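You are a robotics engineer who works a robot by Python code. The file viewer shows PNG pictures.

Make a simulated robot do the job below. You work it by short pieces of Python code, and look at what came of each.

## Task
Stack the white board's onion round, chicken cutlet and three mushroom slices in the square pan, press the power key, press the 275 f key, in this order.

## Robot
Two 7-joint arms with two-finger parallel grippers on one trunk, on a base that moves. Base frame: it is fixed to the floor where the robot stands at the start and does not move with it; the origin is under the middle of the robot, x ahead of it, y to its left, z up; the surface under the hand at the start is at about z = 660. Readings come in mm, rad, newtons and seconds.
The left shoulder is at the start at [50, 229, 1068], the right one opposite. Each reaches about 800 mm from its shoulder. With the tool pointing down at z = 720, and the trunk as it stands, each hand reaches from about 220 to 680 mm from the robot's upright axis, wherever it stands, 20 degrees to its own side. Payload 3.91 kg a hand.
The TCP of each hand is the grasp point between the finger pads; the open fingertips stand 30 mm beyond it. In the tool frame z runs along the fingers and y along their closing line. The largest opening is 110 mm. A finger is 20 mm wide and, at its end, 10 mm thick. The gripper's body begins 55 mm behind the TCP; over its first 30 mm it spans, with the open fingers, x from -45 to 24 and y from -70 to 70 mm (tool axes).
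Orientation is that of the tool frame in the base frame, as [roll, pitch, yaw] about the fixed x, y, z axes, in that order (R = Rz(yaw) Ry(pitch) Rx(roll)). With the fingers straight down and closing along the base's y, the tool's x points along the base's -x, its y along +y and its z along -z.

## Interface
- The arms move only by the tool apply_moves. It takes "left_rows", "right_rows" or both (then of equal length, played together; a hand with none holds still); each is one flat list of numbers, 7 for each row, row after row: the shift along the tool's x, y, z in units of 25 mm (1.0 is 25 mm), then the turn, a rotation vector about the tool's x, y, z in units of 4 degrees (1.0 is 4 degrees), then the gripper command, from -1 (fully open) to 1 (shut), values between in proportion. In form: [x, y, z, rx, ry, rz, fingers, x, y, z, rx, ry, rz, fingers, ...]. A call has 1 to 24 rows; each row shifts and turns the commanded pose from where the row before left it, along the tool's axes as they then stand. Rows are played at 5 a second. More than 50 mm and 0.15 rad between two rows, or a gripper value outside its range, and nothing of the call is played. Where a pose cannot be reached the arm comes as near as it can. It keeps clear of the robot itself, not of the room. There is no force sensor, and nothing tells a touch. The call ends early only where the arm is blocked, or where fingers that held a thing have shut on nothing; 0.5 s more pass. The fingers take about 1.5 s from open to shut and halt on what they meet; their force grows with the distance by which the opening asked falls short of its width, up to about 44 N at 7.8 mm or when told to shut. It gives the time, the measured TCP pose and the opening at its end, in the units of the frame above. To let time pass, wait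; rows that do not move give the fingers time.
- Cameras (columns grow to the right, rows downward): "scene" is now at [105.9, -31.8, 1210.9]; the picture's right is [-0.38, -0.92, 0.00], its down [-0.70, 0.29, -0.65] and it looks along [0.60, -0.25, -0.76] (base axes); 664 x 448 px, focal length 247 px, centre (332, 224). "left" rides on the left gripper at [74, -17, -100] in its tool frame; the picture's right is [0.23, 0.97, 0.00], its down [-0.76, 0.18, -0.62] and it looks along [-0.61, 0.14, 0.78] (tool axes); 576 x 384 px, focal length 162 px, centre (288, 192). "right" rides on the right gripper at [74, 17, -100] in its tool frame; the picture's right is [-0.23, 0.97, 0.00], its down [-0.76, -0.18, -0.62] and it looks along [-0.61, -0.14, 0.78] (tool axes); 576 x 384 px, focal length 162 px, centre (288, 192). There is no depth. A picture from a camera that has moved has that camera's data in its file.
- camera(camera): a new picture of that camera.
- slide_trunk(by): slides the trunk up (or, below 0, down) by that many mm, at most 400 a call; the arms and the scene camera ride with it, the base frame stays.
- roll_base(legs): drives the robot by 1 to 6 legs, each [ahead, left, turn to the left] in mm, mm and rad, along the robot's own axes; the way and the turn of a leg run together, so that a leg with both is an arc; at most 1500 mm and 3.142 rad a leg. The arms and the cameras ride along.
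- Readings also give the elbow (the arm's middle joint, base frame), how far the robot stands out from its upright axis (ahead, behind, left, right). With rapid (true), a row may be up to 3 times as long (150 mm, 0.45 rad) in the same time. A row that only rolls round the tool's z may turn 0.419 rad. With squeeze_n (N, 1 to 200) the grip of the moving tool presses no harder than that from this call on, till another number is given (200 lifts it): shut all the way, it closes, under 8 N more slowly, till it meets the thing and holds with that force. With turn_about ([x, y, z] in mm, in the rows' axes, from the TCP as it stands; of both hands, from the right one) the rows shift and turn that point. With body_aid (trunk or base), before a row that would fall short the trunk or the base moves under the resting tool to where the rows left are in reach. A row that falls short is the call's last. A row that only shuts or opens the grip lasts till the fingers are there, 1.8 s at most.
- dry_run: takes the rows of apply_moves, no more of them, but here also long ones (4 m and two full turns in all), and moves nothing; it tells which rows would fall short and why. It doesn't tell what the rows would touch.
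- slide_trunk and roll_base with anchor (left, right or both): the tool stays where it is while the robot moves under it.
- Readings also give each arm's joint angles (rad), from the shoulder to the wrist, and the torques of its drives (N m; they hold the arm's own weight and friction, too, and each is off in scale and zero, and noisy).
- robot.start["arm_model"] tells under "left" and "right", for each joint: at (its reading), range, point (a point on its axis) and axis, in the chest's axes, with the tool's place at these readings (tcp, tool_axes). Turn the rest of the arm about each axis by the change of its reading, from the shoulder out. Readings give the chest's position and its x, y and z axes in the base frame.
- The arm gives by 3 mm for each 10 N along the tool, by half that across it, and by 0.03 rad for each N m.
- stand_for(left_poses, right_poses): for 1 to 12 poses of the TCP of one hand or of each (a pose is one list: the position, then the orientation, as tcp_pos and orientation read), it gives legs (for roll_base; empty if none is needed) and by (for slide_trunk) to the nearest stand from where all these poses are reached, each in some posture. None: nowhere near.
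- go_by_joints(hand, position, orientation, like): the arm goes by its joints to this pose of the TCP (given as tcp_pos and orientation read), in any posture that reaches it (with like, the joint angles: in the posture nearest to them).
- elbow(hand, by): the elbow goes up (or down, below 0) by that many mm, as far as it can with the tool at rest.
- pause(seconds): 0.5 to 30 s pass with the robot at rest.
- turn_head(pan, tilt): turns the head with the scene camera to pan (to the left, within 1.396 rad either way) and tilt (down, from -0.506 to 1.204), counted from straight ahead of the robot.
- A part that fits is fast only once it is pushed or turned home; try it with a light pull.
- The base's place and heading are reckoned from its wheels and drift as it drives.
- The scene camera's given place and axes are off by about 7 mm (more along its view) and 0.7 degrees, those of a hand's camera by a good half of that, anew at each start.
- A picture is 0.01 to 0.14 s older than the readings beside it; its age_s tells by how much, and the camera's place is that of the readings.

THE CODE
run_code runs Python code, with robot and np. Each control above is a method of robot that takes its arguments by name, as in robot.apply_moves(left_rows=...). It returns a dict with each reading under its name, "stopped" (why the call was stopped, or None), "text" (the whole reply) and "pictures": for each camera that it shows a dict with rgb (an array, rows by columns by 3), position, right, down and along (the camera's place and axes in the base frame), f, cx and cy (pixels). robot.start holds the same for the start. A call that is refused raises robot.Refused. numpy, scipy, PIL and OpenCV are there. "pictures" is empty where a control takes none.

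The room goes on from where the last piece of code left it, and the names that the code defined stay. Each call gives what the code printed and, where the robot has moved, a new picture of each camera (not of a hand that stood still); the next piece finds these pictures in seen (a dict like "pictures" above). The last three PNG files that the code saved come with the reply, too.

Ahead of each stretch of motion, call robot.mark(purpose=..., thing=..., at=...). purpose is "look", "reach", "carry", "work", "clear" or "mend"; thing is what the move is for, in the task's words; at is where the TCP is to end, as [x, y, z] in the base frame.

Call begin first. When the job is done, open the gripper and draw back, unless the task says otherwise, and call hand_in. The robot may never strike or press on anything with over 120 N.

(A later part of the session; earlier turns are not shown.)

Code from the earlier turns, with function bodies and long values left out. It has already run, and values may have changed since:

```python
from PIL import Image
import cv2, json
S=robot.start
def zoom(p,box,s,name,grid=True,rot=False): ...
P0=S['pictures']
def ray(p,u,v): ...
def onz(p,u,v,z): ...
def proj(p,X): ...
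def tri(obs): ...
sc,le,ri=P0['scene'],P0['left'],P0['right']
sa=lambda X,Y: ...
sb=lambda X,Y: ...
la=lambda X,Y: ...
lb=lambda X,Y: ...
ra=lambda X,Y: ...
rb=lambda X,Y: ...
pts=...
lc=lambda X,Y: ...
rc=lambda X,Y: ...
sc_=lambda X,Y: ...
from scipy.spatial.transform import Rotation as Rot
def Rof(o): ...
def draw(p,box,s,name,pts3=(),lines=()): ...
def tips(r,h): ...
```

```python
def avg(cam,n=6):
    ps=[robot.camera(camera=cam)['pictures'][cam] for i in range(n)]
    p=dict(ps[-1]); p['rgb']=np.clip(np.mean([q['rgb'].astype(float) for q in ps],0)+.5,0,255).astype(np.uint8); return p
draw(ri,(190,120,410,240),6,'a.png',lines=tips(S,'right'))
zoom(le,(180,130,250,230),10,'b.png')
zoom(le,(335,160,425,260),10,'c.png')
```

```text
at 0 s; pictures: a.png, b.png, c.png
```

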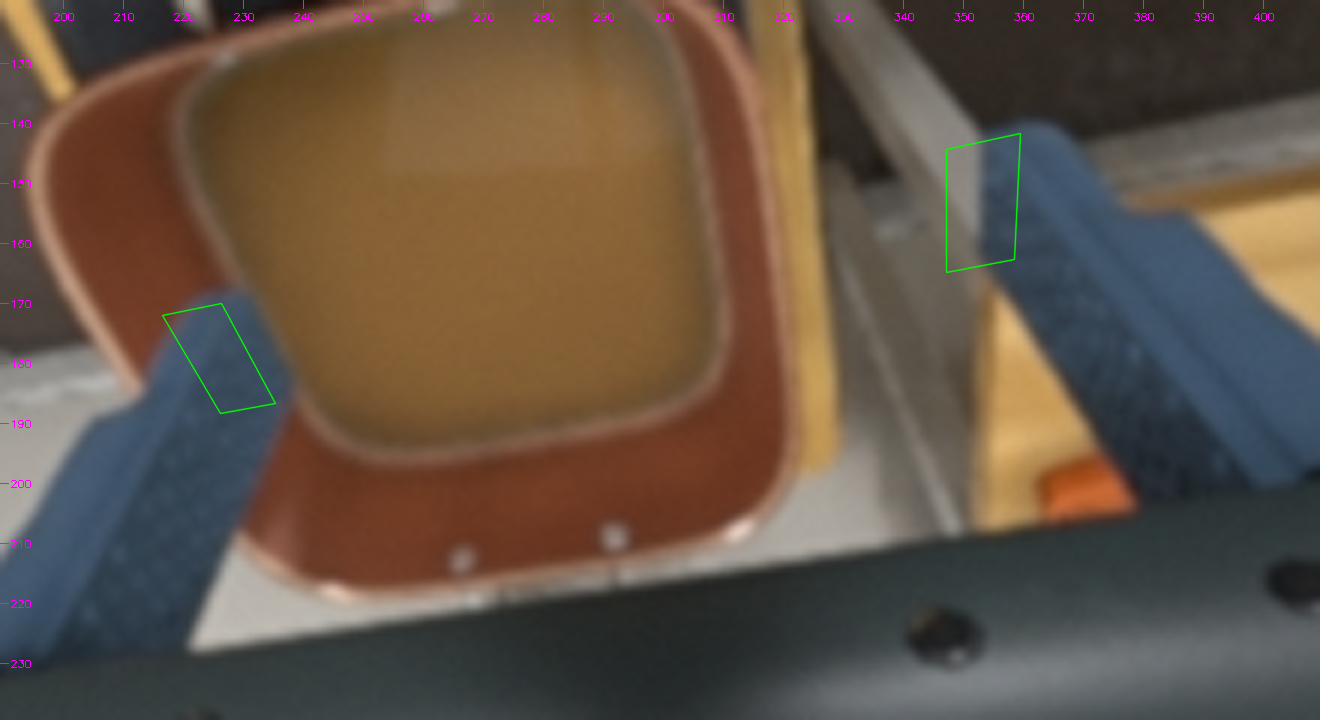

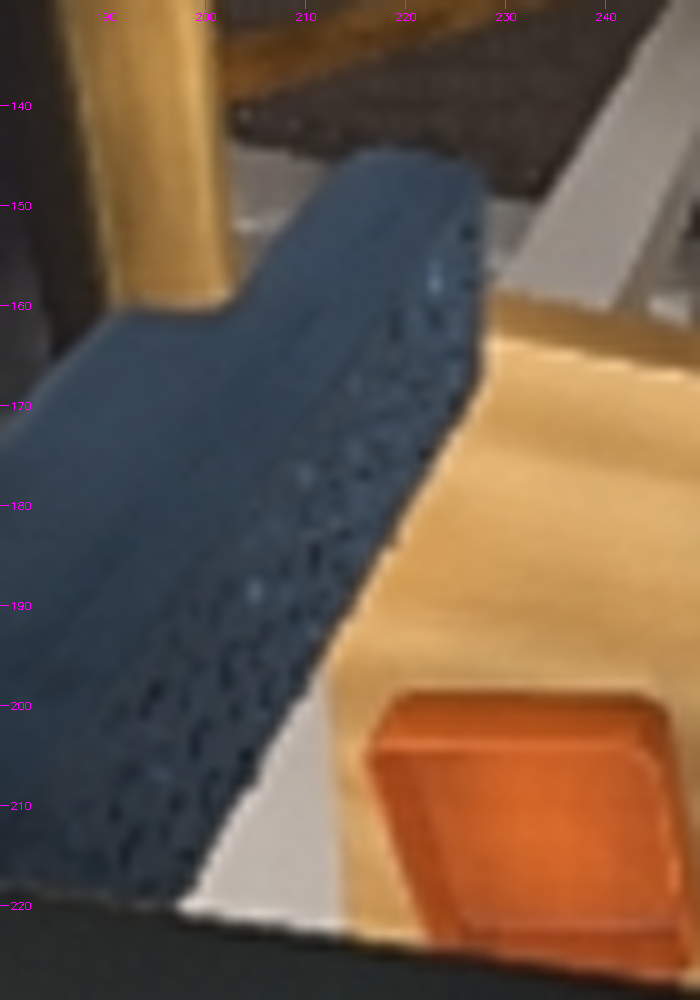

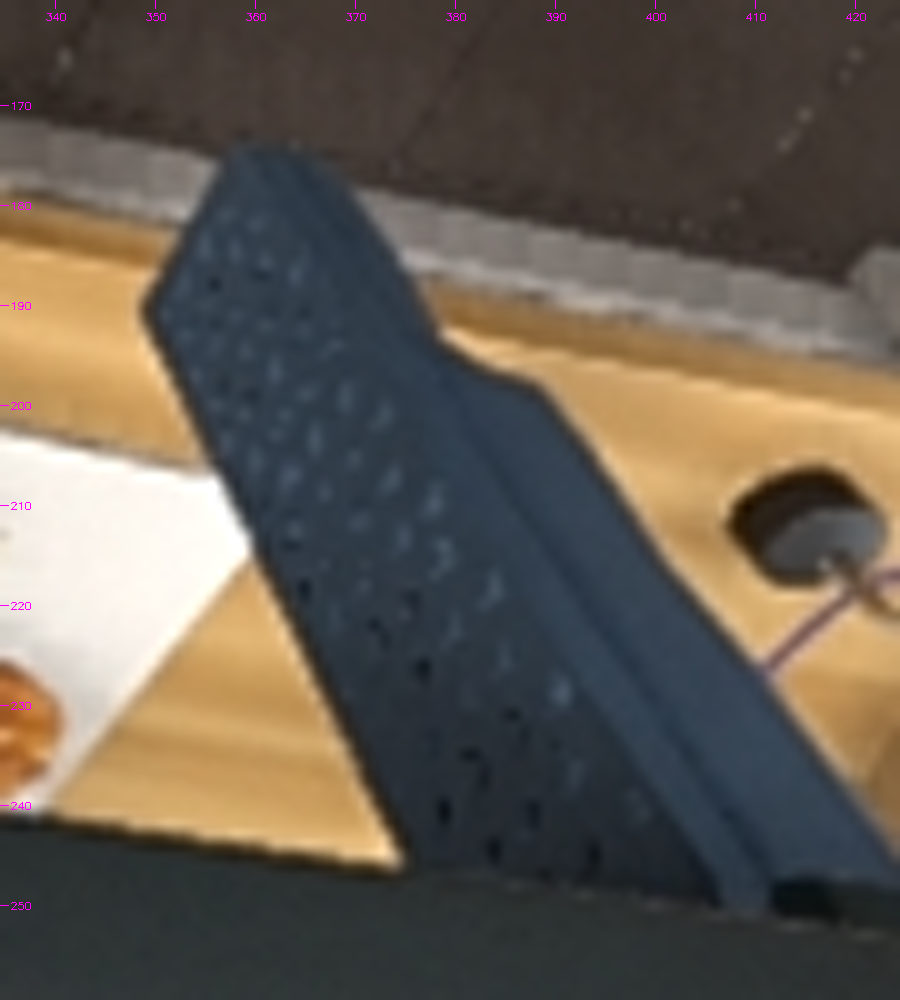

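```python
from scipy.optimize import least_squares
for k in P0: P0[k]['cam']=k
CAL={k:np.zeros(8) for k in('scene','left','right')}
def cor(p,c=None):
    c=CAL[p['cam']] if c is None else c
    M=np.array([p['right'],p['down'],p['along']],float).T
    U,_,V=np.linalg.svd(M);M=U@V
    M2=M@Rot.from_rotvec(c[3:6]).as_matrix()
    return np.array(p['position'])+M@c[:3],M2,p['f']*(1+c[6]),c[7]
def proj(p,X,c=None):
    o,M,f,k=cor(p,c); d=(np.array(X,float)-o)@M
    n=d[...,:2]/d[...,2:3]; n=n*(1+k*(n**2).sum(-1,keepdims=True))
    return n*f+[p['cx'],p['cy']]
def ray(p,u,v):
    o,M,f,k=cor(p); n0=np.array([u-p['cx'],v-p['cy']])/f; n=n0.copy()
    for i in range(8): n=n0/(1+k*(n@n))
    d=M@np.array([*n,1]); return o,d/np.linalg.norm(d)
def T(r,h,v): return np.array(r[h+'_tcp_pos'])+Rof(r[h+'_orientation'])@np.array(v,float)
KN=[]  # known points
for v,uv in [((10,-55,30),(228.3,147.3)),((-10,-55,30),(228.2,167.8)),((10,55,30),(357.8,174.5)),((-10,55,30),(349,191))]: KN.append((le,T(S,'left',v),uv,0.8))
for v,uv in [((10,-55,30),(229.5,167.5)),((-10,-55,30),(239.3,184)),((10,55,30),(353.5,141.5)),((-10,55,30),(353.2,163))]: KN.append((ri,T(S,'right',v),uv,0.8))
for v,uv in [((-10,55,30),(186.7,192.9)),((10,55,30),(186.7,203.8)),((10,65,30),(176.5,206)),((10,-55,30),(286.4,179.3)),((10,-65,30),(294,177))]: KN.append((sc,T(S,'left',v),uv,1.5))
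for v,uv in [((-10,65,30),(419.2,145)),((10,65,30),(427.3,153)),((10,55,30),(433,151)),((-10,-55,30),(483.8,129.7)),((10,-55,30),(493.4,136.3)),((10,-65,30),(498.5,134.5))]: KN.append((sc,T(S,'right',v),uv,1.5))
pts['matFL']=[lc(703,447),rc(1183,225)]
pts['tabNR']=[rc(1062,490),sc_(322,310)]
ZP={'matFL':(5,6)}
PL={'board':['bNR','bNL','bFL'],'panel':['led','pow','k2','disp'],'riv':['rivL','rivR','nrivL','nrivR']}
def BA(verbose=True,sf=0.003,sk=0.002):
    names=list(pts); cams=list(CAL)
    x0=np.r_[np.concatenate([CAL[c] for c in cams]),np.concatenate([tri(pts[n])[0] for n in names])]
    def res(x):
        C={c:x[8*i:8*i+8] for i,c in enumerate(cams)}; X=dict(zip(names,x[24:].reshape(-1,3))); r=[]
        for c in cams:
            s=1 if c=='scene' else .6
            r.append(C[c]/np.array([7*s,7*s,10*s,.0122*s,.0122*s,.0122*s,sf,sk]))
        for p,P,uv,sg in KN: r.append((proj(p,P,C[p['cam']])-uv)/sg)
        for n in names:
            for p,u,v in pts[n]: r.append((proj(p,X[n],C[p['cam']])-[u,v])/0.6)
        for n,(z,s) in ZP.items(): r.append([(X[n][2]-z)/s])
        for g in PL.values():
            z=np.array([X[n][2] for n in g]); r.append((z-z.mean())/0.7)
        return np.concatenate(r)
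    o=least_squares(res,x0,x_scale='jac',loss='soft_l1',f_scale=2)
    sd=np.sqrt(np.diag(np.linalg.pinv(o.jac.T@o.jac)))
    for i,c in enumerate(cams):
        CAL[c]=o.x[8*i:8*i+8]; print(c,CAL[c][:3].round(1),np.degrees(CAL[c][3:6]).round(2),CAL[c][6:].round(4))
    print('cost',o.cost,len(o.fun))
    X=dict(zip(names,o.x[24:].reshape(-1,3)))
    if verbose:
        for n,s in zip(names,sd[24:].reshape(-1,3)): print(n,X[n].round(1),s.round(1),[tuple((proj(p,X[n])-[u,v]).round(1).tolist()) for p,u,v in pts[n]])
        print([tuple((proj(p,P)-uv).round(1).tolist()) for p,P,uv,sg in KN])
    return X
X=BA(sf=0.03,sk=0.03)
X=BA()
```

```text
scene [-3.1 -0.5 -1.3] [-0.06 -1.08 -0.51] [ 0.0077 -0.0105]
left [-6.  -4.5  7.9] [ 0.32 -0.53  0.05] [0.0122 0.0036]
right [-3.5  1.6  1.6] [-0.3  -0.09 -0.21] [0.0035 0.0006]
cost 12.979430668013471 152
bNR [575.    8.3 767.2] [3.8 2.1 3.9] [(-0.0, -0.1), (-0.1, -0.2), (0.1, 0.1)]
bNL [591.9 294.5 767.2] [4.6 5.2 4. ] [(0.1, 0.1), (0.1, 0.2)]
bFL [829.4 283.5 767.3] [7.2 6.2 4.1] [(-0.2, 0.0), (-0.2, -0.1)]
onion [656.   84.6 782.3] [4.6 2.9 4. ] [(0.1, -0.1), (0.2, -0.1), (-0.0, 0.0)]
m1 [628.1 188.3 775.4] [4.6 3.7 4.1] [(-0.1, -0.1), (-0.1, 0.0), (-0.0, -0.2)]
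led [ 334.2 -315.5  715.3] [2.3 1.6 2.9] [(-0.2, 0.1), (-0.3, -0.1), (0.2, 0.1)]
pow [ 334.3 -331.4  715.5] [2.3 1.7 3. ] [(0.3, 0.3), (0.0, 0.3), (0.0, 0.0)]
k2 [ 335.1 -368.6  715.3] [2.3 1.8 3. ] [(-0.1, -0.4), (0.1, -0.2), (-0.1, -0.1)]
disp [ 336.  -431.   715.4] [2.4 2.1 3. ] [(-0.4, 0.1), (0.1, -0.4), (-0.2, 0.4)]
rivL [ 616.  -378.3  798.3] [3.6 2.4 3. ] [(0.1, -0.0), (-0.2, 0.3), (0.3, -0.3)]
rivR [ 616.1 -458.6  798.4] [3.6 2.9 3. ] [(0.0, 0.0), (0.1, -0.2), (-0.0, 0.3)]
nrivL [ 358.2 -383.9  798.4] [1.9 1.8 2.9] [(-0.1, 0.2), (-0.1, -0.3)]
nrivR [ 357.9 -462.2  798.4] [2.2 2.3 3. ] [(0.1, 0.0), (-0.1, -0.0)]
matFL [472.8 257.3   5. ] [7.5 6.7 5.9] [(-0.0, 0.1), (-0.0, -0.1)]
tabNR [ 531.1 -188.   748.5] [3.8 1.8 4.4] [(0.2, 0.4), (0.3, 0.4)]
[(0.1, -0.4), (0.2, 0.9), (0.4, -0.8), (-1.0, 0.4), (0.5, -0.1), (-0.4, 0.5), (-0.0, -0.1), (-0.2, -0.4), (-0.1, -0.5), (0.1, 0.2), (0.4, 0.5), (-0.6, -0.1), (0.0, 0.2), (0.0, 0.1), (0.2, -0.7), (0.4, -0.2), (-0.1, -0.2), (-0.0, -0.6), (-0.1, -0.1)]
scene [-2.4 -0.6 -0.6] [-0.09 -1.17 -0.52] [-0.0002 -0.0004]
left [-6.6 -4.7  9.8] [ 0.28 -0.34  0.07] [0.0014 0.0009]
right [-3.6  1.9  2. ] [-0.2  -0.07 -0.2 ] [-0.0008  0.0005]
cost 14.505081264450833 152
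bNR [573.9   9.1 768.5] [3.4 1.8 3.5] [(0.2, -0.1), (-0.0, -0.2), (0.3, 0.2)]
bNL [590.1 293.9 768.6] [4.2 4.  3.6] [(-0.0, 0.1), (-0.0, 0.1)]
bFL [827.3 283.6 768.7] [6.6 4.6 3.7] [(-0.2, 0.0), (-0.2, -0.1)]
onion [656.1  86.1 782.7] [4.3 2.5 3.6] [(0.1, -0.1), (0.3, -0.1), (0.0, 0.2)]
m1 [627.6 189.7 776. ] [4.3 3.2 3.7] [(-0.3, -0.1), (-0.4, -0.2), (-0.0, -0.1)]
led [ 332.9 -315.1  716.7] [1.6 1.4 2.6] [(-0.3, -0.0), (-0.3, -0.1), (0.2, 0.1)]
pow [ 333.1 -331.   716.8] [1.6 1.4 2.6] [(0.3, 0.3), (0.0, 0.2), (0.0, -0.0)]
k2 [ 333.8 -368.2  716.7] [1.7 1.6 2.6] [(-0.1, -0.5), (0.2, -0.2), (-0.1, -0.1)]
disp [ 334.7 -430.6  716.9] [1.7 1.9 2.6] [(-0.3, 0.0), (0.2, -0.4), (-0.3, 0.4)]
rivL [ 614.4 -377.8  800. ] [3.2 2.1 2.6] [(0.2, 0.1), (-0.2, 0.3), (0.3, -0.2)]
rivR [ 614.4 -458.   800.1] [3.2 2.5 2.6] [(0.1, 0.1), (0.2, -0.2), (-0.0, 0.4)]
nrivL [ 357.1 -383.2  800. ] [1.5 1.6 2.5] [(-0.1, 0.3), (0.1, -0.3)]
nrivR [ 356.6 -461.5  800.2] [1.6 2.1 2.6] [(0.1, 0.0), (-0.2, -0.1)]
matFL [468.9 260.6   4.5] [5.6 5.  5.9] [(-0.2, 0.3), (0.0, -0.3)]
tabNR [ 530.2 -187.5  749.4] [3.5 1.6 4.1] [(0.3, 0.5), (0.3, 0.4)]
[(-0.0, -0.5), (0.1, 1.0), (0.6, -0.7), (-0.9, 0.5), (0.6, -0.1), (-0.3, 0.5), (-0.2, -0.1), (-0.4, -0.5), (-0.0, -0.5), (0.1, 0.2), (0.4, 0.5), (-0.5, 0.1), (0.0, 0.4), (-0.3, 0.2), (-0.2, -0.6), (0.1, -0.1), (-0.1, -0.3), (0.1, -0.7), (0.0, -0.2)]
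at 0 s; pictures: none, as the robot has not moved
```

```python
def top(p,xr,yr,z,s,name=None,step=10,marks=(),lines=(),gain=1):
    xs=xr[1]-(np.arange(int((xr[1]-xr[0])*s))+.5)/s; ys=yr[1]-(np.arange(int((yr[1]-yr[0])*s))+.5)/s
    G=np.stack([*np.meshgrid(xs,ys,indexing='ij'),np.full((len(xs),len(ys)),float(z))],-1)
    uv=(proj(p,G)-.5).astype(np.float32)
    im=cv2.remap(p['rgb'],uv[...,0],uv[...,1],cv2.INTER_CUBIC)
    if gain!=1: im=np.clip(im.astype(float)*gain,0,255).astype(np.uint8)
    f=lambda P:(int(round((yr[1]-P[1])*s)),int(round((xr[1]-P[0])*s)))
    if step:
        for x in range(int(np.ceil(xr[0]/step)*step),int(xr[1]),step):
            cv2.putText(im,str(x),(0,f((x,0))[1]+4),0,.35,(255,0,255),1)
            for y in range(int(np.ceil(yr[0]/step)*step),int(yr[1]),step): cv2.circle(im,f((x,y)),1,(255,0,255),-1)
        for y in range(int(np.ceil(yr[0]/step)*step),int(yr[1]),step): cv2.putText(im,str(y),(f((0,y))[0]-12,10),0,.35,(255,0,255),1)
    for m in marks: cv2.circle(im,f(m),3,(0,255,0),-1)
    for L in lines:
        for a,b in zip(L[:-1],L[1:]): cv2.line(im,f(a),f(b),(0,255,0),1,cv2.LINE_AA)
    if name: Image.fromarray(im).save(name)
    return im
top(sc,(560,850),(-20,310),778,3.6,'a.png',20)
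Image.fromarray(np.hstack([top(p,(270,680),(-580,-260),812,1.6,None,40) for p in (sc,le,ri)])).save('b.png')
Image.fromarray(np.vstack([top(p,(270,370),(-570,-270),716.7,4,None,20,gain=1.5) for p in (sc,le,ri)])).save('c.png')
```

```text
at 0 s; pictures: a.png, b.png, c.png
```

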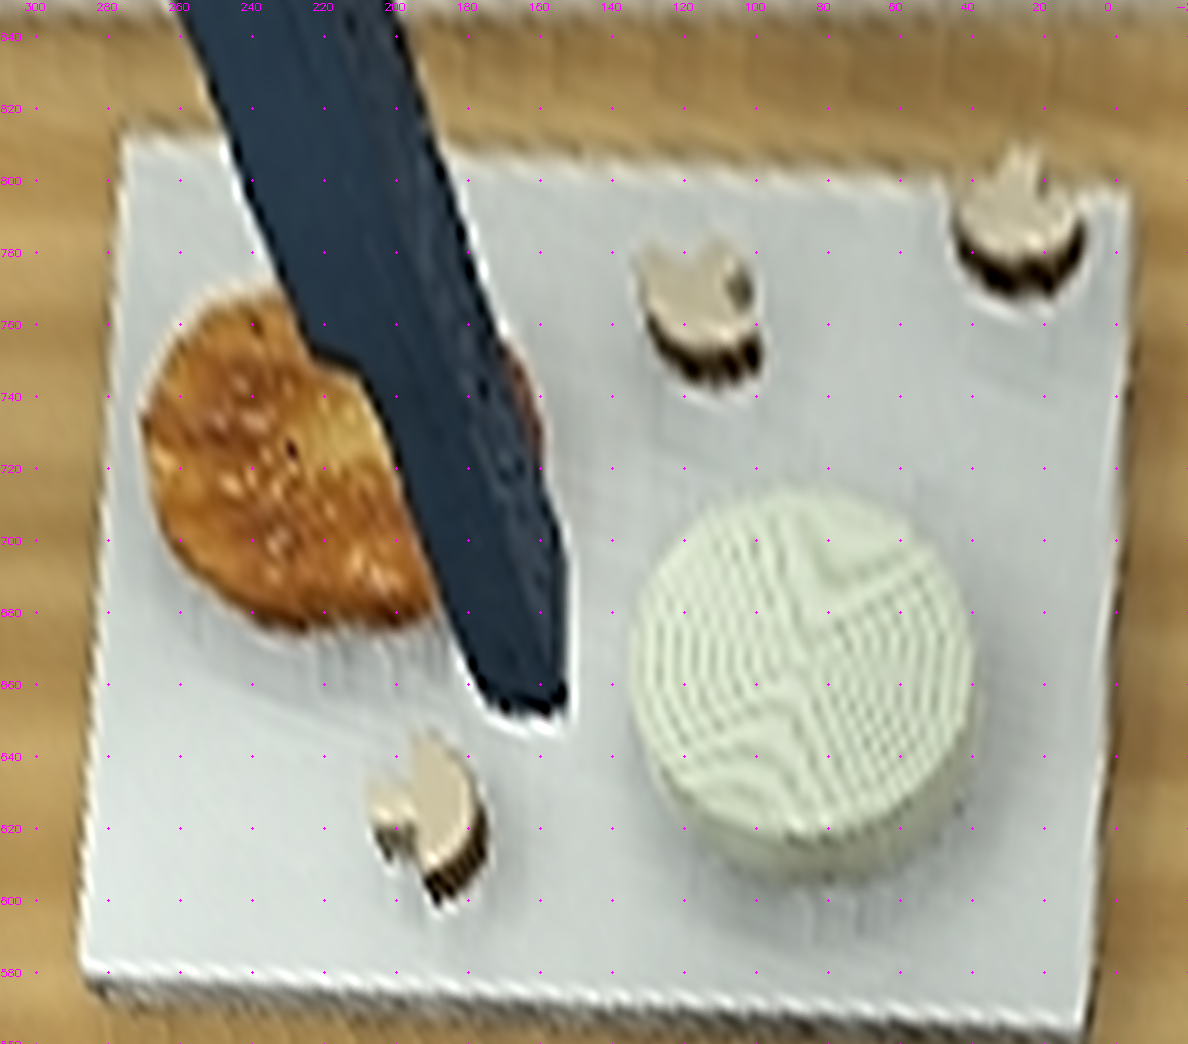

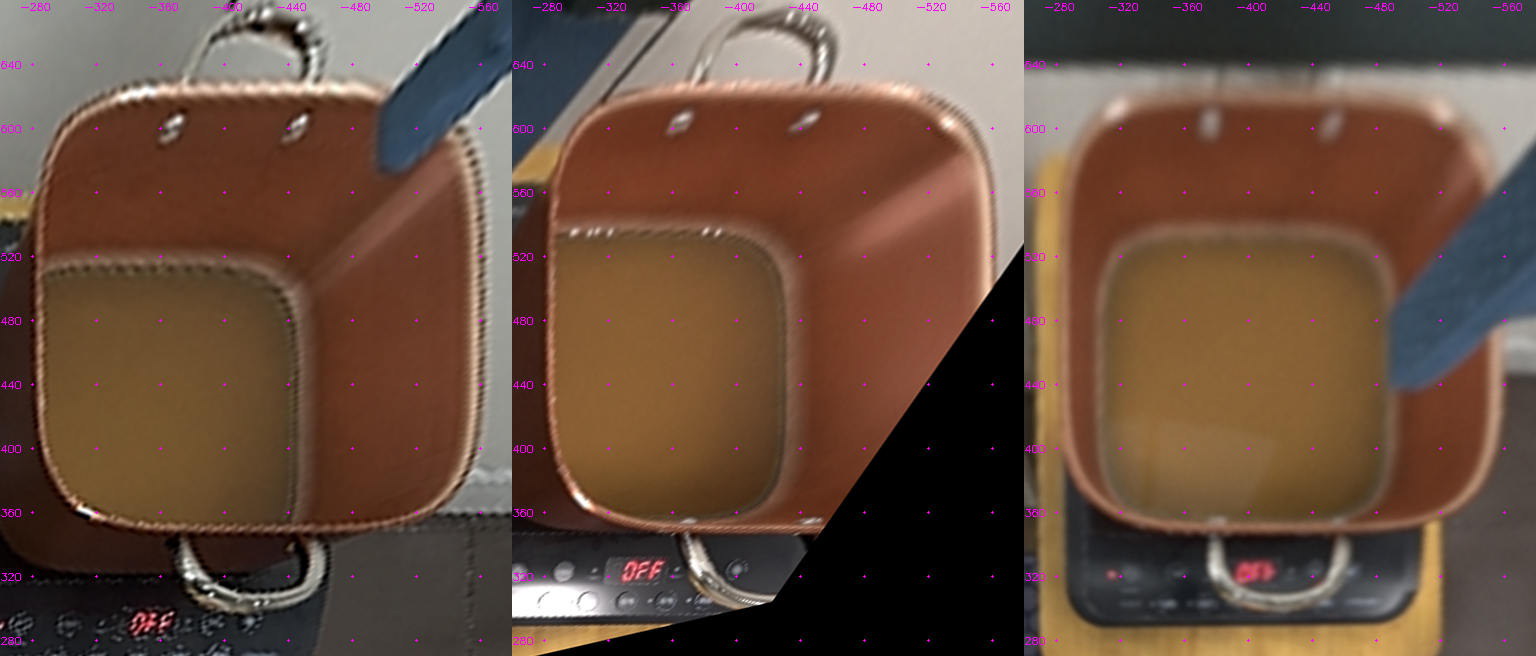

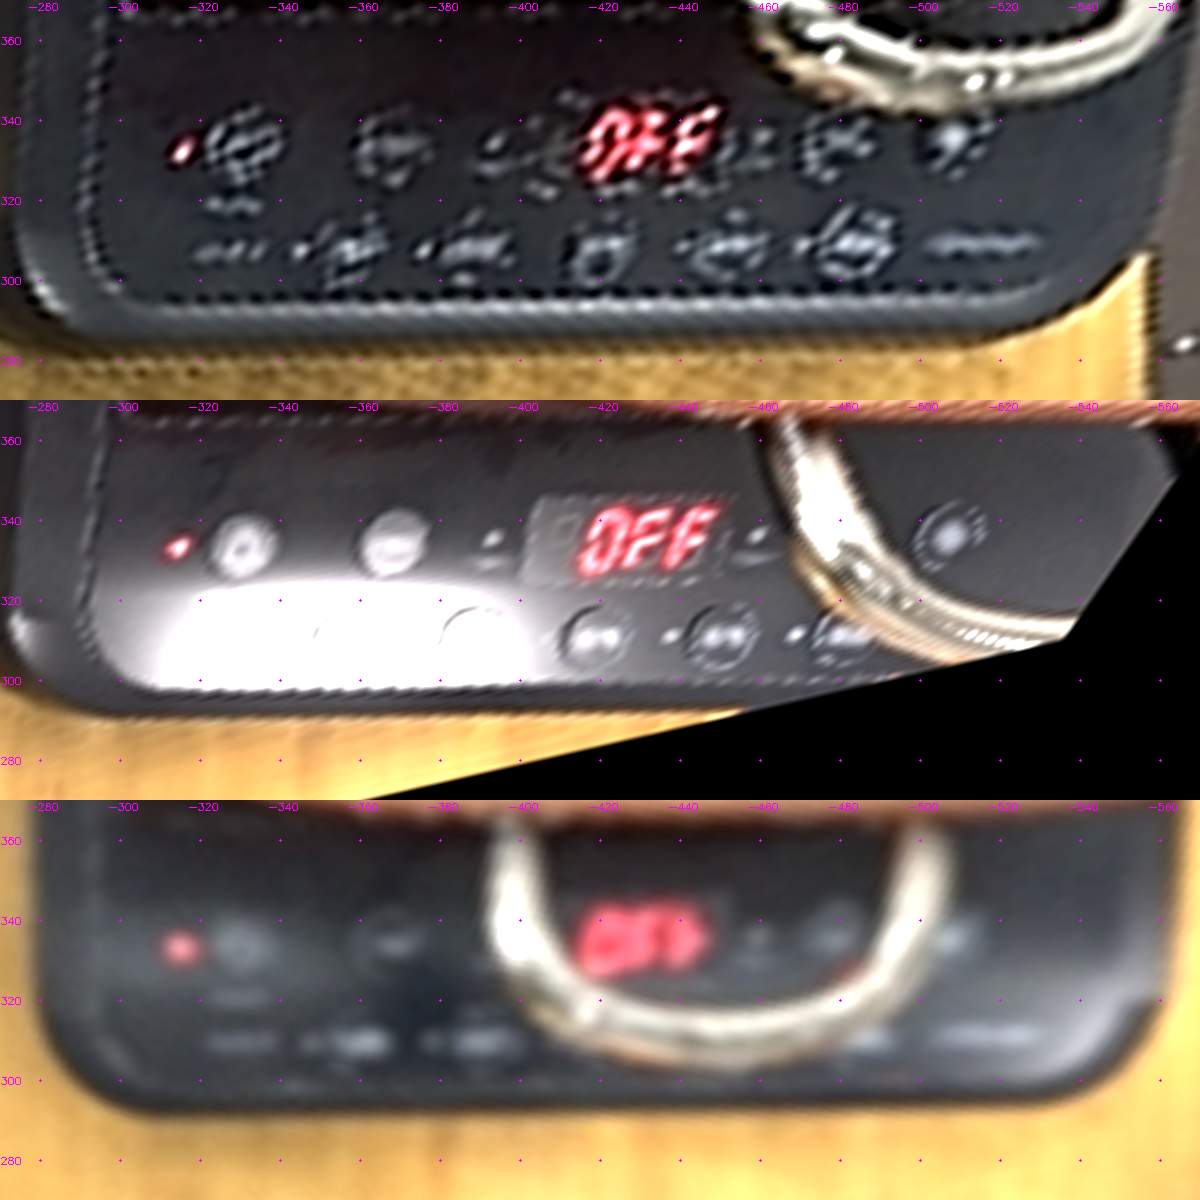

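```python
def Rdown(yaw,tilt=0,tdir=180):
    # yaw deg from start pose; tilt deg: the wrist leans toward base direction tdir
    R=Rot.from_euler('z',yaw,degrees=True).as_matrix()@np.diag([-1.,1,-1])
    a=np.radians(tdir); ax=np.array([-np.sin(a),np.cos(a),0])
    return Rot.from_rotvec(ax*np.radians(tilt)).as_matrix()@R
def pose(p,R): return [float(v) for v in p]+[float(v) for v in Rot.from_matrix(R).as_euler('xyz')]
food=[pose((656,86,802),Rdown(-45)),pose((722,215,802),Rdown(-90)),pose((627,190,800),Rdown(-90)),pose((768,115,800),Rdown(-20)),pose((792,27,800),Rdown(0)),pose((487,-421,754),Rdown(-90)),pose((487,-421,890),Rdown(-90))]
print(robot.stand_for(left_poses=food)['text'])
foodr=[pose((656,86,802),Rdown(45)),pose((722,215,802),Rdown(90)),pose((627,190,800),Rdown(90)),pose((768,115,800),Rdown(-20)),pose((792,27,800),Rdown(0)),pose((487,-421,754),Rdown(0)),pose((487,-421,890),Rdown(0))]
print(robot.stand_for(right_poses=foodr)['text'])
print(tri([lc(362,72),rc(972,60)]),tri([lc(485,122),rc(1055,48)]))
for z in (300,400,500): print(z,[onz(*lc(*q),z).round() for q in [(362,72),(485,122),(720,200),(825,222)]])
zoom(le,(225,0,385,70),8,'a.png');zoom(ri,(300,0,420,50),8,'b.png')
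```

```text
legs: [[75.0, 75.0, 0.0], [0.0, 0.0, -1.571]]
by: 0.0
legs: [[300.0, 225.0, 0.0]]
by: 0.0
(array([ 209.4, -189.5,  447.6]), [array([ 0. , -0.9]), array([0. , 0.9])]) (array([214.4, -99.7, 413.8]), [array([-0. ,  0.1]), array([ 0. , -0.1])])
300 [array([ 196., -224.,  300.]), array([ 203., -111.,  300.]), array([206., 122., 300.]), array([199., 230., 300.])]
400 [array([ 206., -201.,  400.]), array([ 213., -101.,  400.]), array([215., 105., 400.]), array([209., 200., 400.])]
500 [array([ 217., -177.,  500.]), array([222., -91., 500.]), array([224.,  87., 500.]), array([218., 170., 500.])]
at 0 s; pictures: scene, a.png, b.png
```

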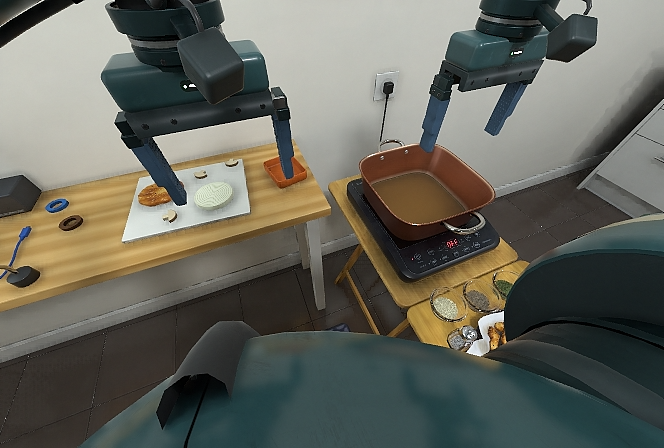

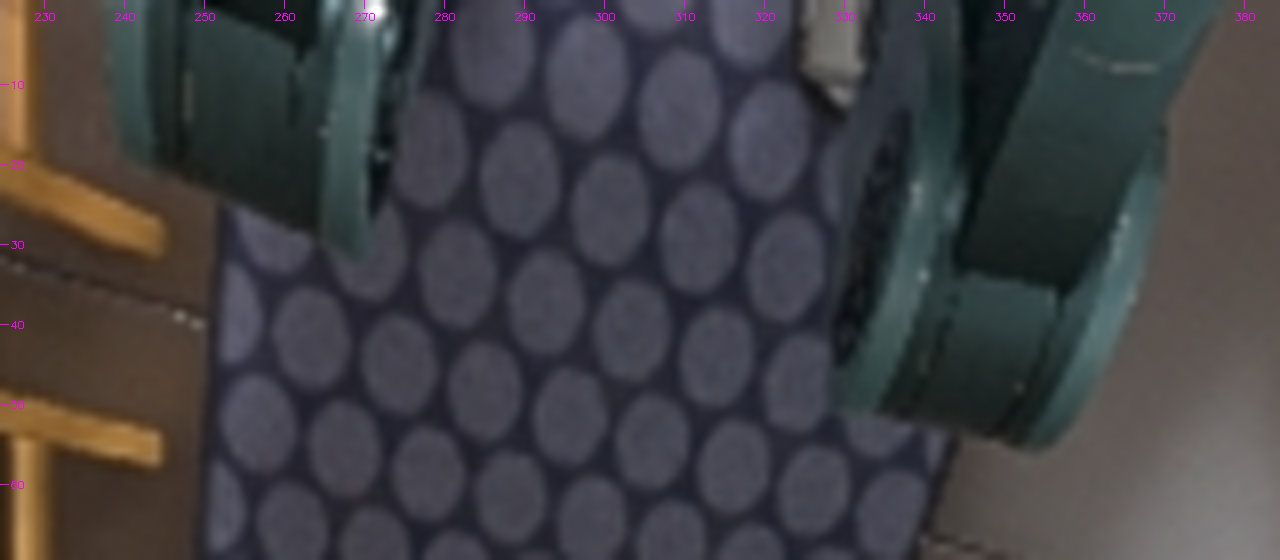

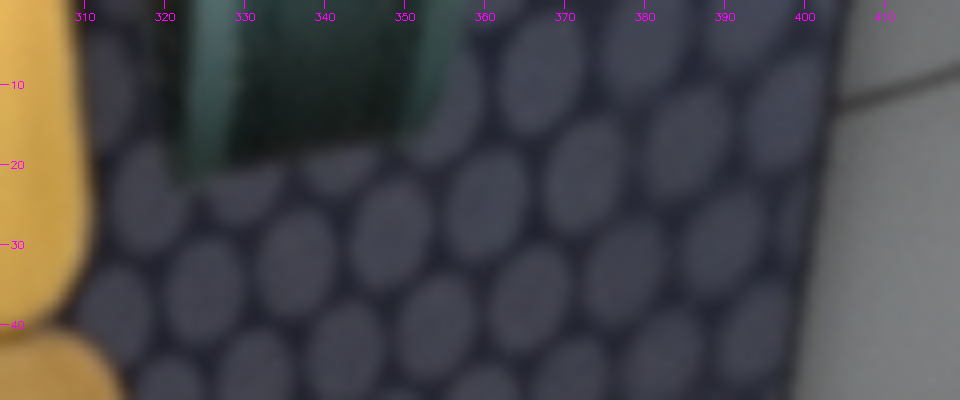

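```python
AM=S['arm_model']
def fk(h,q):
    m=AM[h];R=np.eye(3);t=np.zeros(3);P=[]
    for i in range(7):
        p=np.array(m['point'][i]);a=np.array(m['axis'][i]);a=a/np.linalg.norm(a)
        P.append(R@p+t)
        Ri=Rot.from_rotvec(a*(q[i]-m['at'][i])).as_matrix()
        t=R@(p-Ri@p)+t;R=R@Ri
    return R@np.array(m['tcp'])+t,R@np.array(m['tool_axes']).T,np.array(P)
def ik(h,p,R,stand,q0=None):
    bx,by,hd,cz=stand;Rb=Rot.from_euler('z',hd,degrees=True).as_matrix();c=np.array([bx,by,cz])
    pl=Rb.T@(np.array(p)-c);Rl=Rb.T@R;rg=np.array(AM[h]['range']);mid=rg.mean(1);hw=(rg[:,1]-rg[:,0])/2
    def f(q):
        a,B,P=fk(h,q);return np.r_[(a-pl),300*Rot.from_matrix(B@Rl.T).as_rotvec(),3*((q-mid)/hw)**3]
    o=least_squares(f,AM[h]['at'] if q0 is None else q0,bounds=rg.T,max_nfev=60)
    a,B,P=fk(h,o.x)
    return o.x,np.linalg.norm(o.fun[:6]),Rb@P[3]+c,np.min(np.minimum(o.x-rg[:,0],rg[:,1]-o.x))
keys=[pose((320,-331,748),Rdown(-90,30,170)),pose((295,-420,745),Rdown(0,45,180)),pose((295,-420,745),Rdown(-90,50,160)),pose((295,-420,745),Rdown(180,40,180))]
for stand in [(110,50,-75,1068),(110,30,-90,1068)]:
    print(stand);q=None
    for ps in food+keys:
        q,e,el,mg=ik('left',ps[:3],Rof(ps[3:]),stand,q);print(np.round(ps[:3]),q.round(2),round(e,1),el.round(),round(mg,2))
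```

```text
(110, 50, -75, 1068)
[656.  86. 802.] [ 0.82  2.33 -1.63  2.16 -1.44  0.78 -2.85] 0.1 [ 537.  263. 1203.] 0.15
[722. 215. 802.] [-0.38  2.22 -1.63  1.78 -2.35 -0.62 -2.57] 0.0 [ 610.   68. 1229.] 0.34
[627. 190. 800.] [-0.07  2.36 -1.73  2.17 -2.4  -0.28 -2.67] 0.1 [ 571.  110. 1274.] 0.2
[768. 115. 800.] [-0.66  2.32 -1.28  1.69 -2.38 -0.66 -1.04] 0.0 [ 609.    2. 1219.] 0.25
[792.  27. 800.] [-0.77  2.39 -1.04  1.59 -2.53 -0.67 -0.36] 0.0 [ 602.  -32. 1215.] 0.18
[ 487. -421.  754.] [-1.12  2.57  0.15  1.67 -2.86 -0.17 -1.03] 155.9 [ 568. -132. 1164.] 0.0
[ 487. -421.  890.] [-0.78  2.57  0.03  1.76 -2.86 -0.37 -0.96] 182.9 [ 558.  -87. 1238.] 0.0
[ 320. -331.  748.] [-1.15  2.57  0.81  2.15 -1.83  1.19 -1.86] 130.2 [ 560. -140. 1164.] 0.0
[ 295. -420.  745.] [-1.15  2.57  0.88  2.03 -1.83  1.33 -0.46] 223.7 [ 560. -141. 1165.] 0.0
[ 295. -420.  745.] [-1.15  2.57  0.84  2.11 -2.1   1.29 -1.86] 211.7 [ 560. -140. 1165.] 0.0
[ 295. -420.  745.] [-1.15  2.57  0.76  2.25 -2.09  1.23 -3.  ] 249.0 [ 561. -140. 1163.] 0.0
(110, 30, -90, 1068)
[656.  86. 802.] [ 0.79  2.57 -2.02  2.14 -1.39  0.52 -3.  ] 25.0 [ 523.  163. 1239.] 0.0
[722. 215. 802.] [-0.54  1.82 -2.11  1.59 -1.81 -1.09 -2.92] 0.1 [ 643.  -43. 1126.] 0.08
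[627. 190. 800.] [ 0.29  2.3  -2.4   1.99 -2.29 -0.47 -2.91] 0.1 [ 579.   50. 1252.] 0.09
[768. 115. 800.] [-0.52  2.03 -1.82  1.59 -2.08 -0.88 -1.35] 0.0 [ 626.  -75. 1174.] 0.54
[792.  27. 800.] [-0.6   2.14 -1.56  1.56 -2.26 -0.79 -0.7 ] 0.0 [ 611. -104. 1191.] 0.43
[ 487. -421.  754.] [-0.98  2.57 -0.18  1.73 -2.86 -0.28 -0.86] 79.6 [ 511. -246. 1195.] 0.0
[ 487. -421.  890.] [-0.63  2.57 -0.34  1.81 -2.86 -0.49 -0.88] 122.9 [ 513. -186. 1264.] 0.0
[ 320. -331.  748.] [-1.15  2.57  0.65  2.2  -1.8   1.23 -1.58] 60.2 [ 498. -270. 1162.] 0.0
[ 295. -420.  745.] [-1.15  2.57  0.74  2.   -1.71  1.41 -0.26] 138.5 [ 497. -270. 1163.] 0.0
[ 295. -420.  745.] [-1.15  2.57  0.71  2.1  -1.98  1.41 -1.63] 135.2 [ 497. -270. 1163.] 0.0
[ 295. -420.  745.] [-1.15  2.57  0.68  2.18 -1.86  1.33 -3.  ] 151.9 [ 497. -270. 1162.] 0.0
at 0 s; pictures: none, as the robot has not moved
```

```python
def rod(a,t):
    K=np.array([[0,-a[2],a[1]],[a[2],0,-a[0]],[-a[1],a[0],0]]);return np.eye(3)+np.sin(t)*K+(1-np.cos(t))*K@K
AMn={h:{k:np.array(v,float) for k,v in AM[h].items()} for h in AM}
for h in AMn: AMn[h]['axis']/=np.linalg.norm(AMn[h]['axis'],axis=1,keepdims=True)
def fkj(h,q):
    m=AMn[h];R=np.eye(3);t=np.zeros(3);P=[];A=[]
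    for i in range(7):
        p=m['point'][i];a=m['axis'][i];P.append(R@p+t);A.append(R@a)
        Ri=rod(a,q[i]-m['at'][i]);t=R@(p-Ri@p)+t;R=R@Ri
    e=R@m['tcp']+t;P=np.array(P);A=np.array(A)
    return e,R@m['tool_axes'].T,P,np.vstack([np.cross(A,e-P).T,300*A.T])
def ik2(h,p,R,stand,q,it=60):
    bx,by,hd,cz=stand;Rb=rod([0,0,1],np.radians(hd));c=np.array([bx,by,cz])
    pl=Rb.T@(np.array(p)-c);Rl=Rb.T@R;rg=AMn[h]['range'];mid=rg.mean(1);hw=(rg[:,1]-rg[:,0])/2;q=np.array(q,float)
    for i in range(it):
        e,B,P,J=fkj(h,q);er=np.r_[pl-e,300*Rot.from_matrix(Rl@B.T).as_rotvec()]
        Ji=J.T@np.linalg.inv(J@J.T+25*np.eye(6))
        d=Ji@er+(np.eye(7)-Ji@J)@(-0.15*((q-mid)/hw)**3)*(i<it-3)
        d*=min(1,.3/(np.abs(d).max()+1e-9));q=np.clip(q+d,rg[:,0],rg[:,1])
    return q,np.linalg.norm(er),Rb@P[3]+c,np.min(np.minimum(q-rg[:,0],rg[:,1]-q))
rng=np.random.default_rng(0)
def allik(h,ps,stand,n=14):
    out=[];rg=AMn[h]['range']
    for i in range(n):
        q,e,el,mg=ik2(h,ps[:3],Rof(ps[3:]),stand,rng.uniform(rg[:,0],rg[:,1])*.8,90)
        if e<2 and all(np.abs(q-o[0]).max()>.6 for o in out): out.append((q,el,mg))
    return sorted(out,key=lambda o:-o[2])
for h,stand,L in [('left',(110,55,-72,1068),food+keys),('right',(250,140,15,1068),foodr)]:
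    print(h,stand)
    for ps in L:
        print(np.round(ps[:3]))
        for q,el,mg in allik(h,ps,stand)[:3]: print('    ',q.round(2),el.round(),round(mg,2))
```

```text
left (110, 55, -72, 1068)
[656.  86. 802.]
     [2.04 0.4  1.97 2.16 1.49 0.86 1.17] [ 552. -119. 1187.] 0.35
     [ 1.72  0.29  1.89  2.16 -1.49 -1.19 -1.97] [ 534. -165. 1105.] 0.35
     [ 0.7   2.26 -1.5   2.16  1.71 -0.76  0.34] [ 548.  266. 1207.] 0.31
[722. 215. 802.]
     [2.06 0.81 1.76 1.8  1.33 0.97 0.32] [ 625.  -16. 1158.] 0.71
     [-0.41  2.27 -1.51  1.8  -2.42 -0.57 -2.49] [ 604.   84. 1236.] 0.3
     [ 0.4   2.29 -1.7   1.8  -0.61  0.54  1.71] [ 554.  227. 1241.] 0.28
[627. 190. 800.]
     [2.12 0.7  1.78 2.19 1.53 0.87 0.  ] [ 607.  -40. 1182.] 0.32
     [-0.15  2.38 -1.6   2.19 -2.42 -0.25 -2.61] [ 570.  119. 1277.] 0.18
     [-0.05  2.38 -1.62  2.19  0.42  0.21  0.8 ] [ 563.  139. 1279.] 0.18
[768. 115. 800.]
     [ 1.61  0.54  1.83  1.7  -1.57 -1.29 -1.32] [ 589. -112. 1074.] 0.72
     [1.85 0.6  1.89 1.7  1.38 1.08 1.84] [ 597.  -90. 1129.] 0.67
     [ 0.98  2.11 -1.6   1.7   1.84 -1.    0.41] [ 569.  276. 1147.] 0.45
[792.  27. 800.]
     [ 0.79  1.9  -1.33  1.58  1.83 -1.07  0.9 ] [ 611.  223. 1129.] 0.67
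     [ 1.48  0.37  1.76  1.58 -1.49 -1.41 -0.7 ] [ 553. -149. 1039.] 0.59
     [1.7  0.42 1.89 1.58 1.45 1.2  2.44] [ 565. -138. 1097.] 0.56
[ 487. -421.  754.]
     [ 1.18  0.51 -1.28  1.15  1.22 -1.52  0.28] [ 552. -128.  967.] 0.49
[ 487. -421.  890.]
     [ 1.51  0.57 -1.42  1.24  1.48 -1.67  0.35] [ 570. -133. 1054.] 0.34
     [ 1.64  0.57 -1.66  1.24 -1.5   1.55 -2.79] [ 571. -132. 1086.] 0.21
[ 320. -331.  748.]
     [ 1.59  0.14 -2.1   1.67 -1.86  1.51 -1.84] [ 464. -208. 1063.] 0.47
     [ 1.37  0.23 -1.84  1.67  1.06 -1.74  1.21] [ 485. -190. 1001.] 0.27
[ 295. -420.  745.]
     [ 1.4  -0.23 -2.05  0.93 -1.93  1.74 -0.64] [ 351. -227. 1008.] 0.18
     [ 0.7  -0.38 -0.64  0.93 -0.61 -1.96  1.79] [ 282. -146.  861.] 0.02
[ 295. -420.  745.]
     [ 1.48 -0.18 -2.17  1.21 -2.06  1.64 -1.91] [ 369. -229. 1029.] 0.22
     [ 0.54 -0.28 -0.76  1.21 -0.71 -1.83  0.29] [ 300. -109.  824.] 0.12
     [ 1.15 -0.05 -1.68  1.21  0.5  -1.9   0.97] [ 395. -200.  939.] 0.11
[ 295. -420.  745.]
     [ 1.39 -0.16 -1.96  0.99 -1.96  1.73  2.49] [ 371. -225. 1006.] 0.24
     [ 1.22 -0.12 -1.65  0.99  0.83 -1.88 -0.75] [ 378. -211.  961.] 0.13
right (250, 140, 15, 1068)
[656.  86. 802.]
     [ 1.32  0.8  -1.55  2.08  1.35 -1.52  0.75] [ 627. -213. 1012.] 0.44
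[722. 215. 802.]
     [ 1.37  0.36 -1.54  1.53  1.39 -1.52 -0.13] [ 663.  -79. 1010.] 0.48
[627. 190. 800.]
     [ 1.4   0.45 -1.64  1.93  1.38 -1.49  0.18] [ 662. -107. 1019.] 0.52
     [ 1.47  0.44 -1.71  1.93 -1.73  1.43 -2.95] [ 664. -105. 1035.] 0.05
[768. 115. 800.]
     [ 1.49  0.62 -1.7   1.59 -1.64  1.39 -1.55] [ 654. -158. 1044.] 0.61
     [ 1.31  0.62 -1.46  1.59  1.36 -1.54  1.57] [ 647. -160. 1003.] 0.47
[792.  27. 800.]
     [ 1.19  0.81 -1.28  1.61  1.32 -1.59  1.02] [ 618. -218.  990.] 0.42
[ 487. -421.  754.]
     [ 1.37  0.54  1.95  1.87 -1.32 -1.37 -2.2 ] [ 644. -173. 1009.] 0.62
     [2.02 0.77 1.99 1.87 1.41 0.79 0.91] [ 603. -238. 1153.] 0.58
     [-0.26  2.18 -1.36  1.86  0.3   0.31  1.66] [ 471. -312. 1224.] 0.38
[ 487. -421.  890.]
     [2.08 0.52 1.59 1.95 1.25 1.16 1.  ] [ 621. -176. 1193.] 0.56
     [ 1.11  2.46 -1.49  1.95  1.83 -1.25 -0.27] [ 217. -325. 1171.] 0.11
     [-0.09  2.56 -1.47  1.95  0.06  0.61  1.87] [ 431. -242. 1315.] 0.0
at 0 s; pictures: none, as the robot has not moved
```

```python
def rows_from(p,R,way):
    rows=[]
    for p2,R2,g in way:
        p2=np.array(p2,float)
        rows+=list(R.T@(p2-p)/25)+list(np.degrees(Rot.from_matrix(R.T@R2).as_rotvec())/4)+[g]
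        p,R=p2,R2
    return [float(v) for v in rows]
def virt(h,stand,way):
    Rb=rod([0,0,1],np.radians(stand[2]));c=np.array([stand[0],stand[1],stand[3]-1068])
    w=[(Rb.T@(np.array(p)-c),Rb.T@R,-1) for p,R in way]
    return robot.dry_run(**{h+'_rows':rows_from(np.array(S[h+'_tcp_pos']),Rof(S[h+'_orientation']),w)})
def cyc(L):
    w=[]
    for (x,y),a,b in L:
        w+=[((x,y,800),Rdown(a)),((560,-170,890),Rdown((a+b)/2)),((487,-421,756),Rdown(b)),((560,-170,890),Rdown((a+b)/2))]
    return w
for st in [(90,55,-75,1068),(50,40,-85,1068),(60,55,-75,1150)]:
    r=virt('left',st,cyc([((656,86),-45,-90),((722,215),-90,-90),((627,190),-90,-90),((768,115),-20,-90),((792,27),0,-90)]));print(st,r['text'])
for st in [(260,190,0,1068),(280,200,0,1120)]:
    r=virt('right',st,cyc([((656,86),45,0),((722,215),90,0),((627,190),90,0),((768,115),-20,0),((792,27),0,0)]));print(st,r['text'])
print(r.keys())
```

```text
Traceback (most recent call last):
  File "code12", line 19, in <module>
    r=virt('left',st,cyc([((656,86),-45,-90),((722,215),-90,-90),((627,190),-90,-90),((768,115),-20,-90),((792,27),0,-90)]));print(st,r['text'])
  File "code12", line 12, in virt
    return robot.dry_run(**{h+'_rows':rows_from(np.array(S[h+'_tcp_pos']),Rof(S[h+'_orientation']),w)})
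           ~~~~~~~~~~~~~^^^^^^^^^^^^^^^^^^^^^^^^^^^^^^^^^^^^^^^^^^^^^^^^^^^^^^^^^^^^^^^^^^^^^^^^^^^^^^^
Refused: row 11 goes too far
at 0 s; pictures: scene
```

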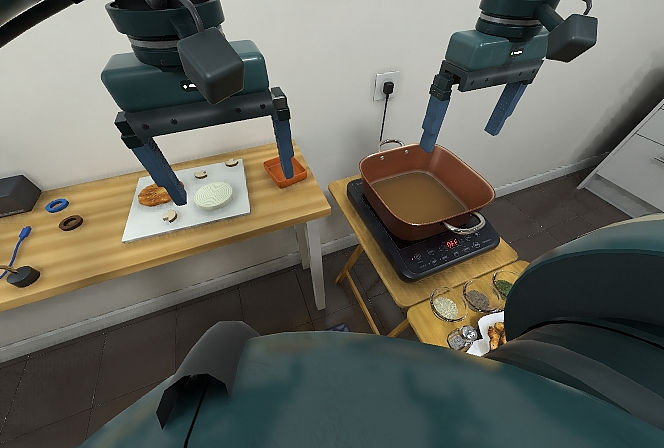

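```python
LL=[((656,86),-45,-90),((722,215),-90,-90),((627,190),-90,-90),((768,115),-20,-90),((792,27),0,-90)]
RL=[((656,86),45,0),((722,215),90,0),((627,190),90,0),((768,115),-20,0),((792,27),0,0)]
for st in [(90,55,-75,1068),(50,40,-85,1068),(60,55,-75,1150)]:
    for sl in (slice(0,2),slice(2,4),slice(4,5)):
        r=virt('left',st,[((560,-170,950),Rdown(-60))]+cyc(LL[sl]));print(st,sl,r['text'])
for st in [(260,190,0,1068),(280,200,0,1120)]:
    for sl in (slice(0,2),slice(2,4),slice(4,5)):
        r=virt('right',st,cyc(RL[sl]));print(st,sl,r['text'])
print(r.keys())
```

```text
(90, 55, -75, 1068) slice(0, 2, None) left hand would fall short: row 6, 7 (row 6: joint 7 at its end (1 is at the shoulder); short by 271.0 mm and 0.244 rad; another posture of the arm reaches the last pose; with body_aid the robot looks for a place from which the rows are in reach)
(90, 55, -75, 1068) slice(2, 4, None) left hand would fall short: row 2, 3 (row 2: joint 7 at its end (1 is at the shoulder); short by 204.0 mm and 0.279 rad; another posture of the arm reaches the last pose; with body_aid the robot looks for a place from which the rows are in reach)
(90, 55, -75, 1068) slice(4, 5, None) every row is in reach
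(50, 40, -85, 1068) slice(0, 2, None) left hand would fall short: row 2, 3, 6, 7, 9 (row 2: joint 2, 7 at its end (1 is at the shoulder); short by 54.0 mm and 0.035 rad; another posture of the arm reaches the last pose; with body_aid the robot looks for a place from which the rows are in reach)
(50, 40, -85, 1068) slice(2, 4, None) left hand would fall short: row 2, 3, 5, 6 (row 2: joint 7 at its end (1 is at the shoulder); short by 268.0 mm and 0.367 rad; another posture of the arm reaches the last pose; with body_aid the robot looks for a place from which the rows are in reach)
(50, 40, -85, 1068) slice(4, 5, None) every row is in reach
(60, 55, -75, 1150) slice(0, 2, None) left hand would fall short: row 6, 7 (row 6: joint 7 at its end (1 is at the shoulder); short by 285.0 mm and 0.244 rad; another posture of the arm reaches the last pose; with body_aid the robot looks for a place from which the rows are in reach)
(60, 55, -75, 1150) slice(2, 4, None) left hand would fall short: row 2, 3 (row 2: joint 7 at its end (1 is at the shoulder); short by 216.0 mm and 0.279 rad; another posture of the arm reaches the last pose; with body_aid the robot looks for a place from which the rows are in reach)
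(60, 55, -75, 1150) slice(4, 5, None) every row is in reach
(260, 190, 0, 1068) slice(0, 2, None) right hand would fall short: row 1, 3, 4, 5, 6, 7, 8 (row 1: joint 1, 2 at its end (1 is at the shoulder); short by 47.0 mm and 0.105 rad; another posture of the arm reaches the last pose; with body_aid the robot looks for a place from which the rows are in reach)
(260, 190, 0, 1068) slice(2, 4, None) right hand would fall short: row 1, 2, 3, 4, 5, 6, 7, 8 (row 1: the arm would meet the other arm; short by 141.0 mm and 0.559 rad; another posture of the arm reaches the last pose; with body_aid the robot looks for a place from which the rows are in reach)
(260, 190, 0, 1068) slice(4, 5, None) right hand would fall short: row 1, 2, 3, 4 (row 1: joint 1, 2 at its end (1 is at the shoulder); short by 71.0 mm and 0.0 rad; another posture of the arm reaches the last pose; with body_aid the robot looks for a place from which the rows are in reach)
(280, 200, 0, 1120) slice(0, 2, None) right hand would fall short: row 1, 2, 3, 4, 5, 6, 7, 8 (row 1: joint 1, 2 at its end (1 is at the shoulder); short by 63.0 mm and 0.14 rad; another posture of the arm reaches the last pose; with body_aid the robot looks for a place from which the rows are in reach)
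(280, 200, 0, 1120) slice(2, 4, None) right hand would fall short: row 1, 2, 3, 4, 5, 6, 7, 8 (row 1: joint 1, 2 at its end (1 is at the shoulder); short by 145.0 mm and 0.524 rad; another posture of the arm reaches the last pose; with body_aid the robot looks for a place from which the rows are in reach)
(280, 200, 0, 1120) slice(4, 5, None) right hand would fall short: row 1, 2, 3, 4 (row 1: joint 1, 2 at its end (1 is at the shoulder); short by 79.0 mm and 0.0 rad; another posture of the arm reaches the last pose; with body_aid the robot looks for a place from which the rows are in reach)
dict_keys(['stopped', 'text', 'right hand would fall short', 'pictures'])
at 0 s; pictures: scene
```

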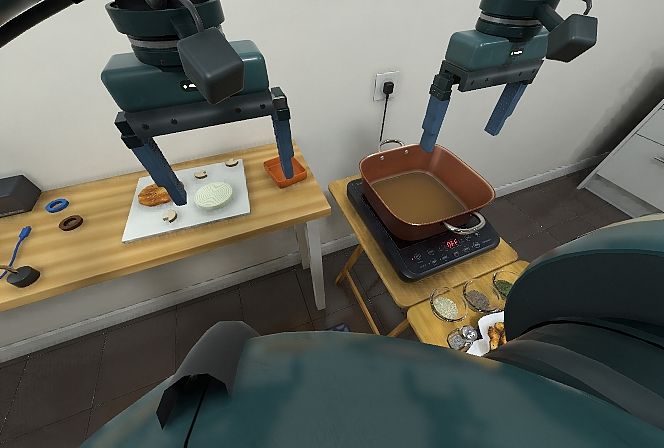

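```python
LL=[((656,86),45,0),((722,215),90,0),((627,190),90,0),((768,115),-20,0),((792,27),0,0),((768,115),160,0)]
for st in [(90,55,-75,1068),(60,50,-78,1068),(60,55,-70,1068),(100,60,-68,1068)]:
    for sl in (slice(0,2),slice(2,4),slice(4,6)):
        r=virt('left',st,[((560,-170,950),Rdown(-20))]+cyc(LL[sl]));print(st,sl,r['text'])
    r=virt('left',st,[((487,-421,900),Rdown(0)),((300,-331,850),Rdown(0,30,150)),((320,-331,748),Rdown(0,30,150)),((280,-380,780),Rdown(0,45,150)),((295,-420,745),Rdown(0,45,150))]);print(r['text'])
```

```text
(90, 55, -75, 1068) slice(0, 2, None) every row is in reach
(90, 55, -75, 1068) slice(2, 4, None) every row is in reach
(90, 55, -75, 1068) slice(4, 6, None) every row is in reach
every row is in reach
(60, 50, -78, 1068) slice(0, 2, None) every row is in reach
(60, 50, -78, 1068) slice(2, 4, None) every row is in reach
(60, 50, -78, 1068) slice(4, 6, None) every row is in reach
every row is in reach
(60, 55, -70, 1068) slice(0, 2, None) every row is in reach
(60, 55, -70, 1068) slice(2, 4, None) every row is in reach
(60, 55, -70, 1068) slice(4, 6, None) every row is in reach
every row is in reach
(100, 60, -68, 1068) slice(0, 2, None) every row is in reach
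(100, 60, -68, 1068) slice(2, 4, None) every row is in reach
(100, 60, -68, 1068) slice(4, 6, None) every row is in reach
every row is in reach
at 0 s; pictures: scene
```

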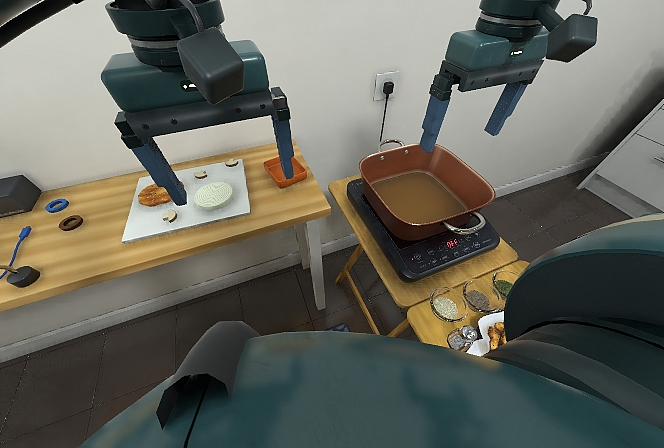

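```python
robot.mark(purpose="look",thing="room on the right for the turn",at=list(S['left_tcp_pos']))
r=robot.turn_head(pan=-1.39,tilt=0.75)
print(r['text'])
s1=dict(r['pictures']['scene'],cam='scene') if 'scene' in r['pictures'] else None
```

```text
time: 1.7
left_tcp_pos: [351.8, -6.1, 1054.8]
left_orientation: [-3.141, 0.002, -3.141]
left_opening: 109.9
left_joint angles: [1.778, 0.211, -1.215, 1.751, -1.285, 1.918, -1.515]
left_joint torques: [12.39, 0.91, 5.94, -1.58, 0.06, 0.02, -0.13]
left_elbow: [348.7, 277.5, 1138.9]
right_tcp_pos: [350.6, -328.3, 1042.0]
right_orientation: [3.14, -0.002, 3.141]
right_opening: 109.9
right_joint angles: [-0.194, 2.093, 0.49, 2.026, -1.0, 1.562, -2.506]
right_joint torques: [6.87, 7.23, 4.7, -3.31, 0.0, -0.02, -0.02]
right_elbow: [99.7, -494.2, 1222.1]
trunk travel left (down, up): [-288.0, 215.0]
robot x, y, heading: [-0.9, -1.6, 0.001]
stands out: [413.0, 295.0, 333.0, 567.0]
chest position: [-0.3, 0.2, 1067.9]
chest axes: [[1.0, 0.0, 0.0], [0.0, 1.0, 0.0], [0.0, 0.0, 1.0]]
head pan, tilt: [-1.388, 0.75]
at 2 s; pictures: scene
```

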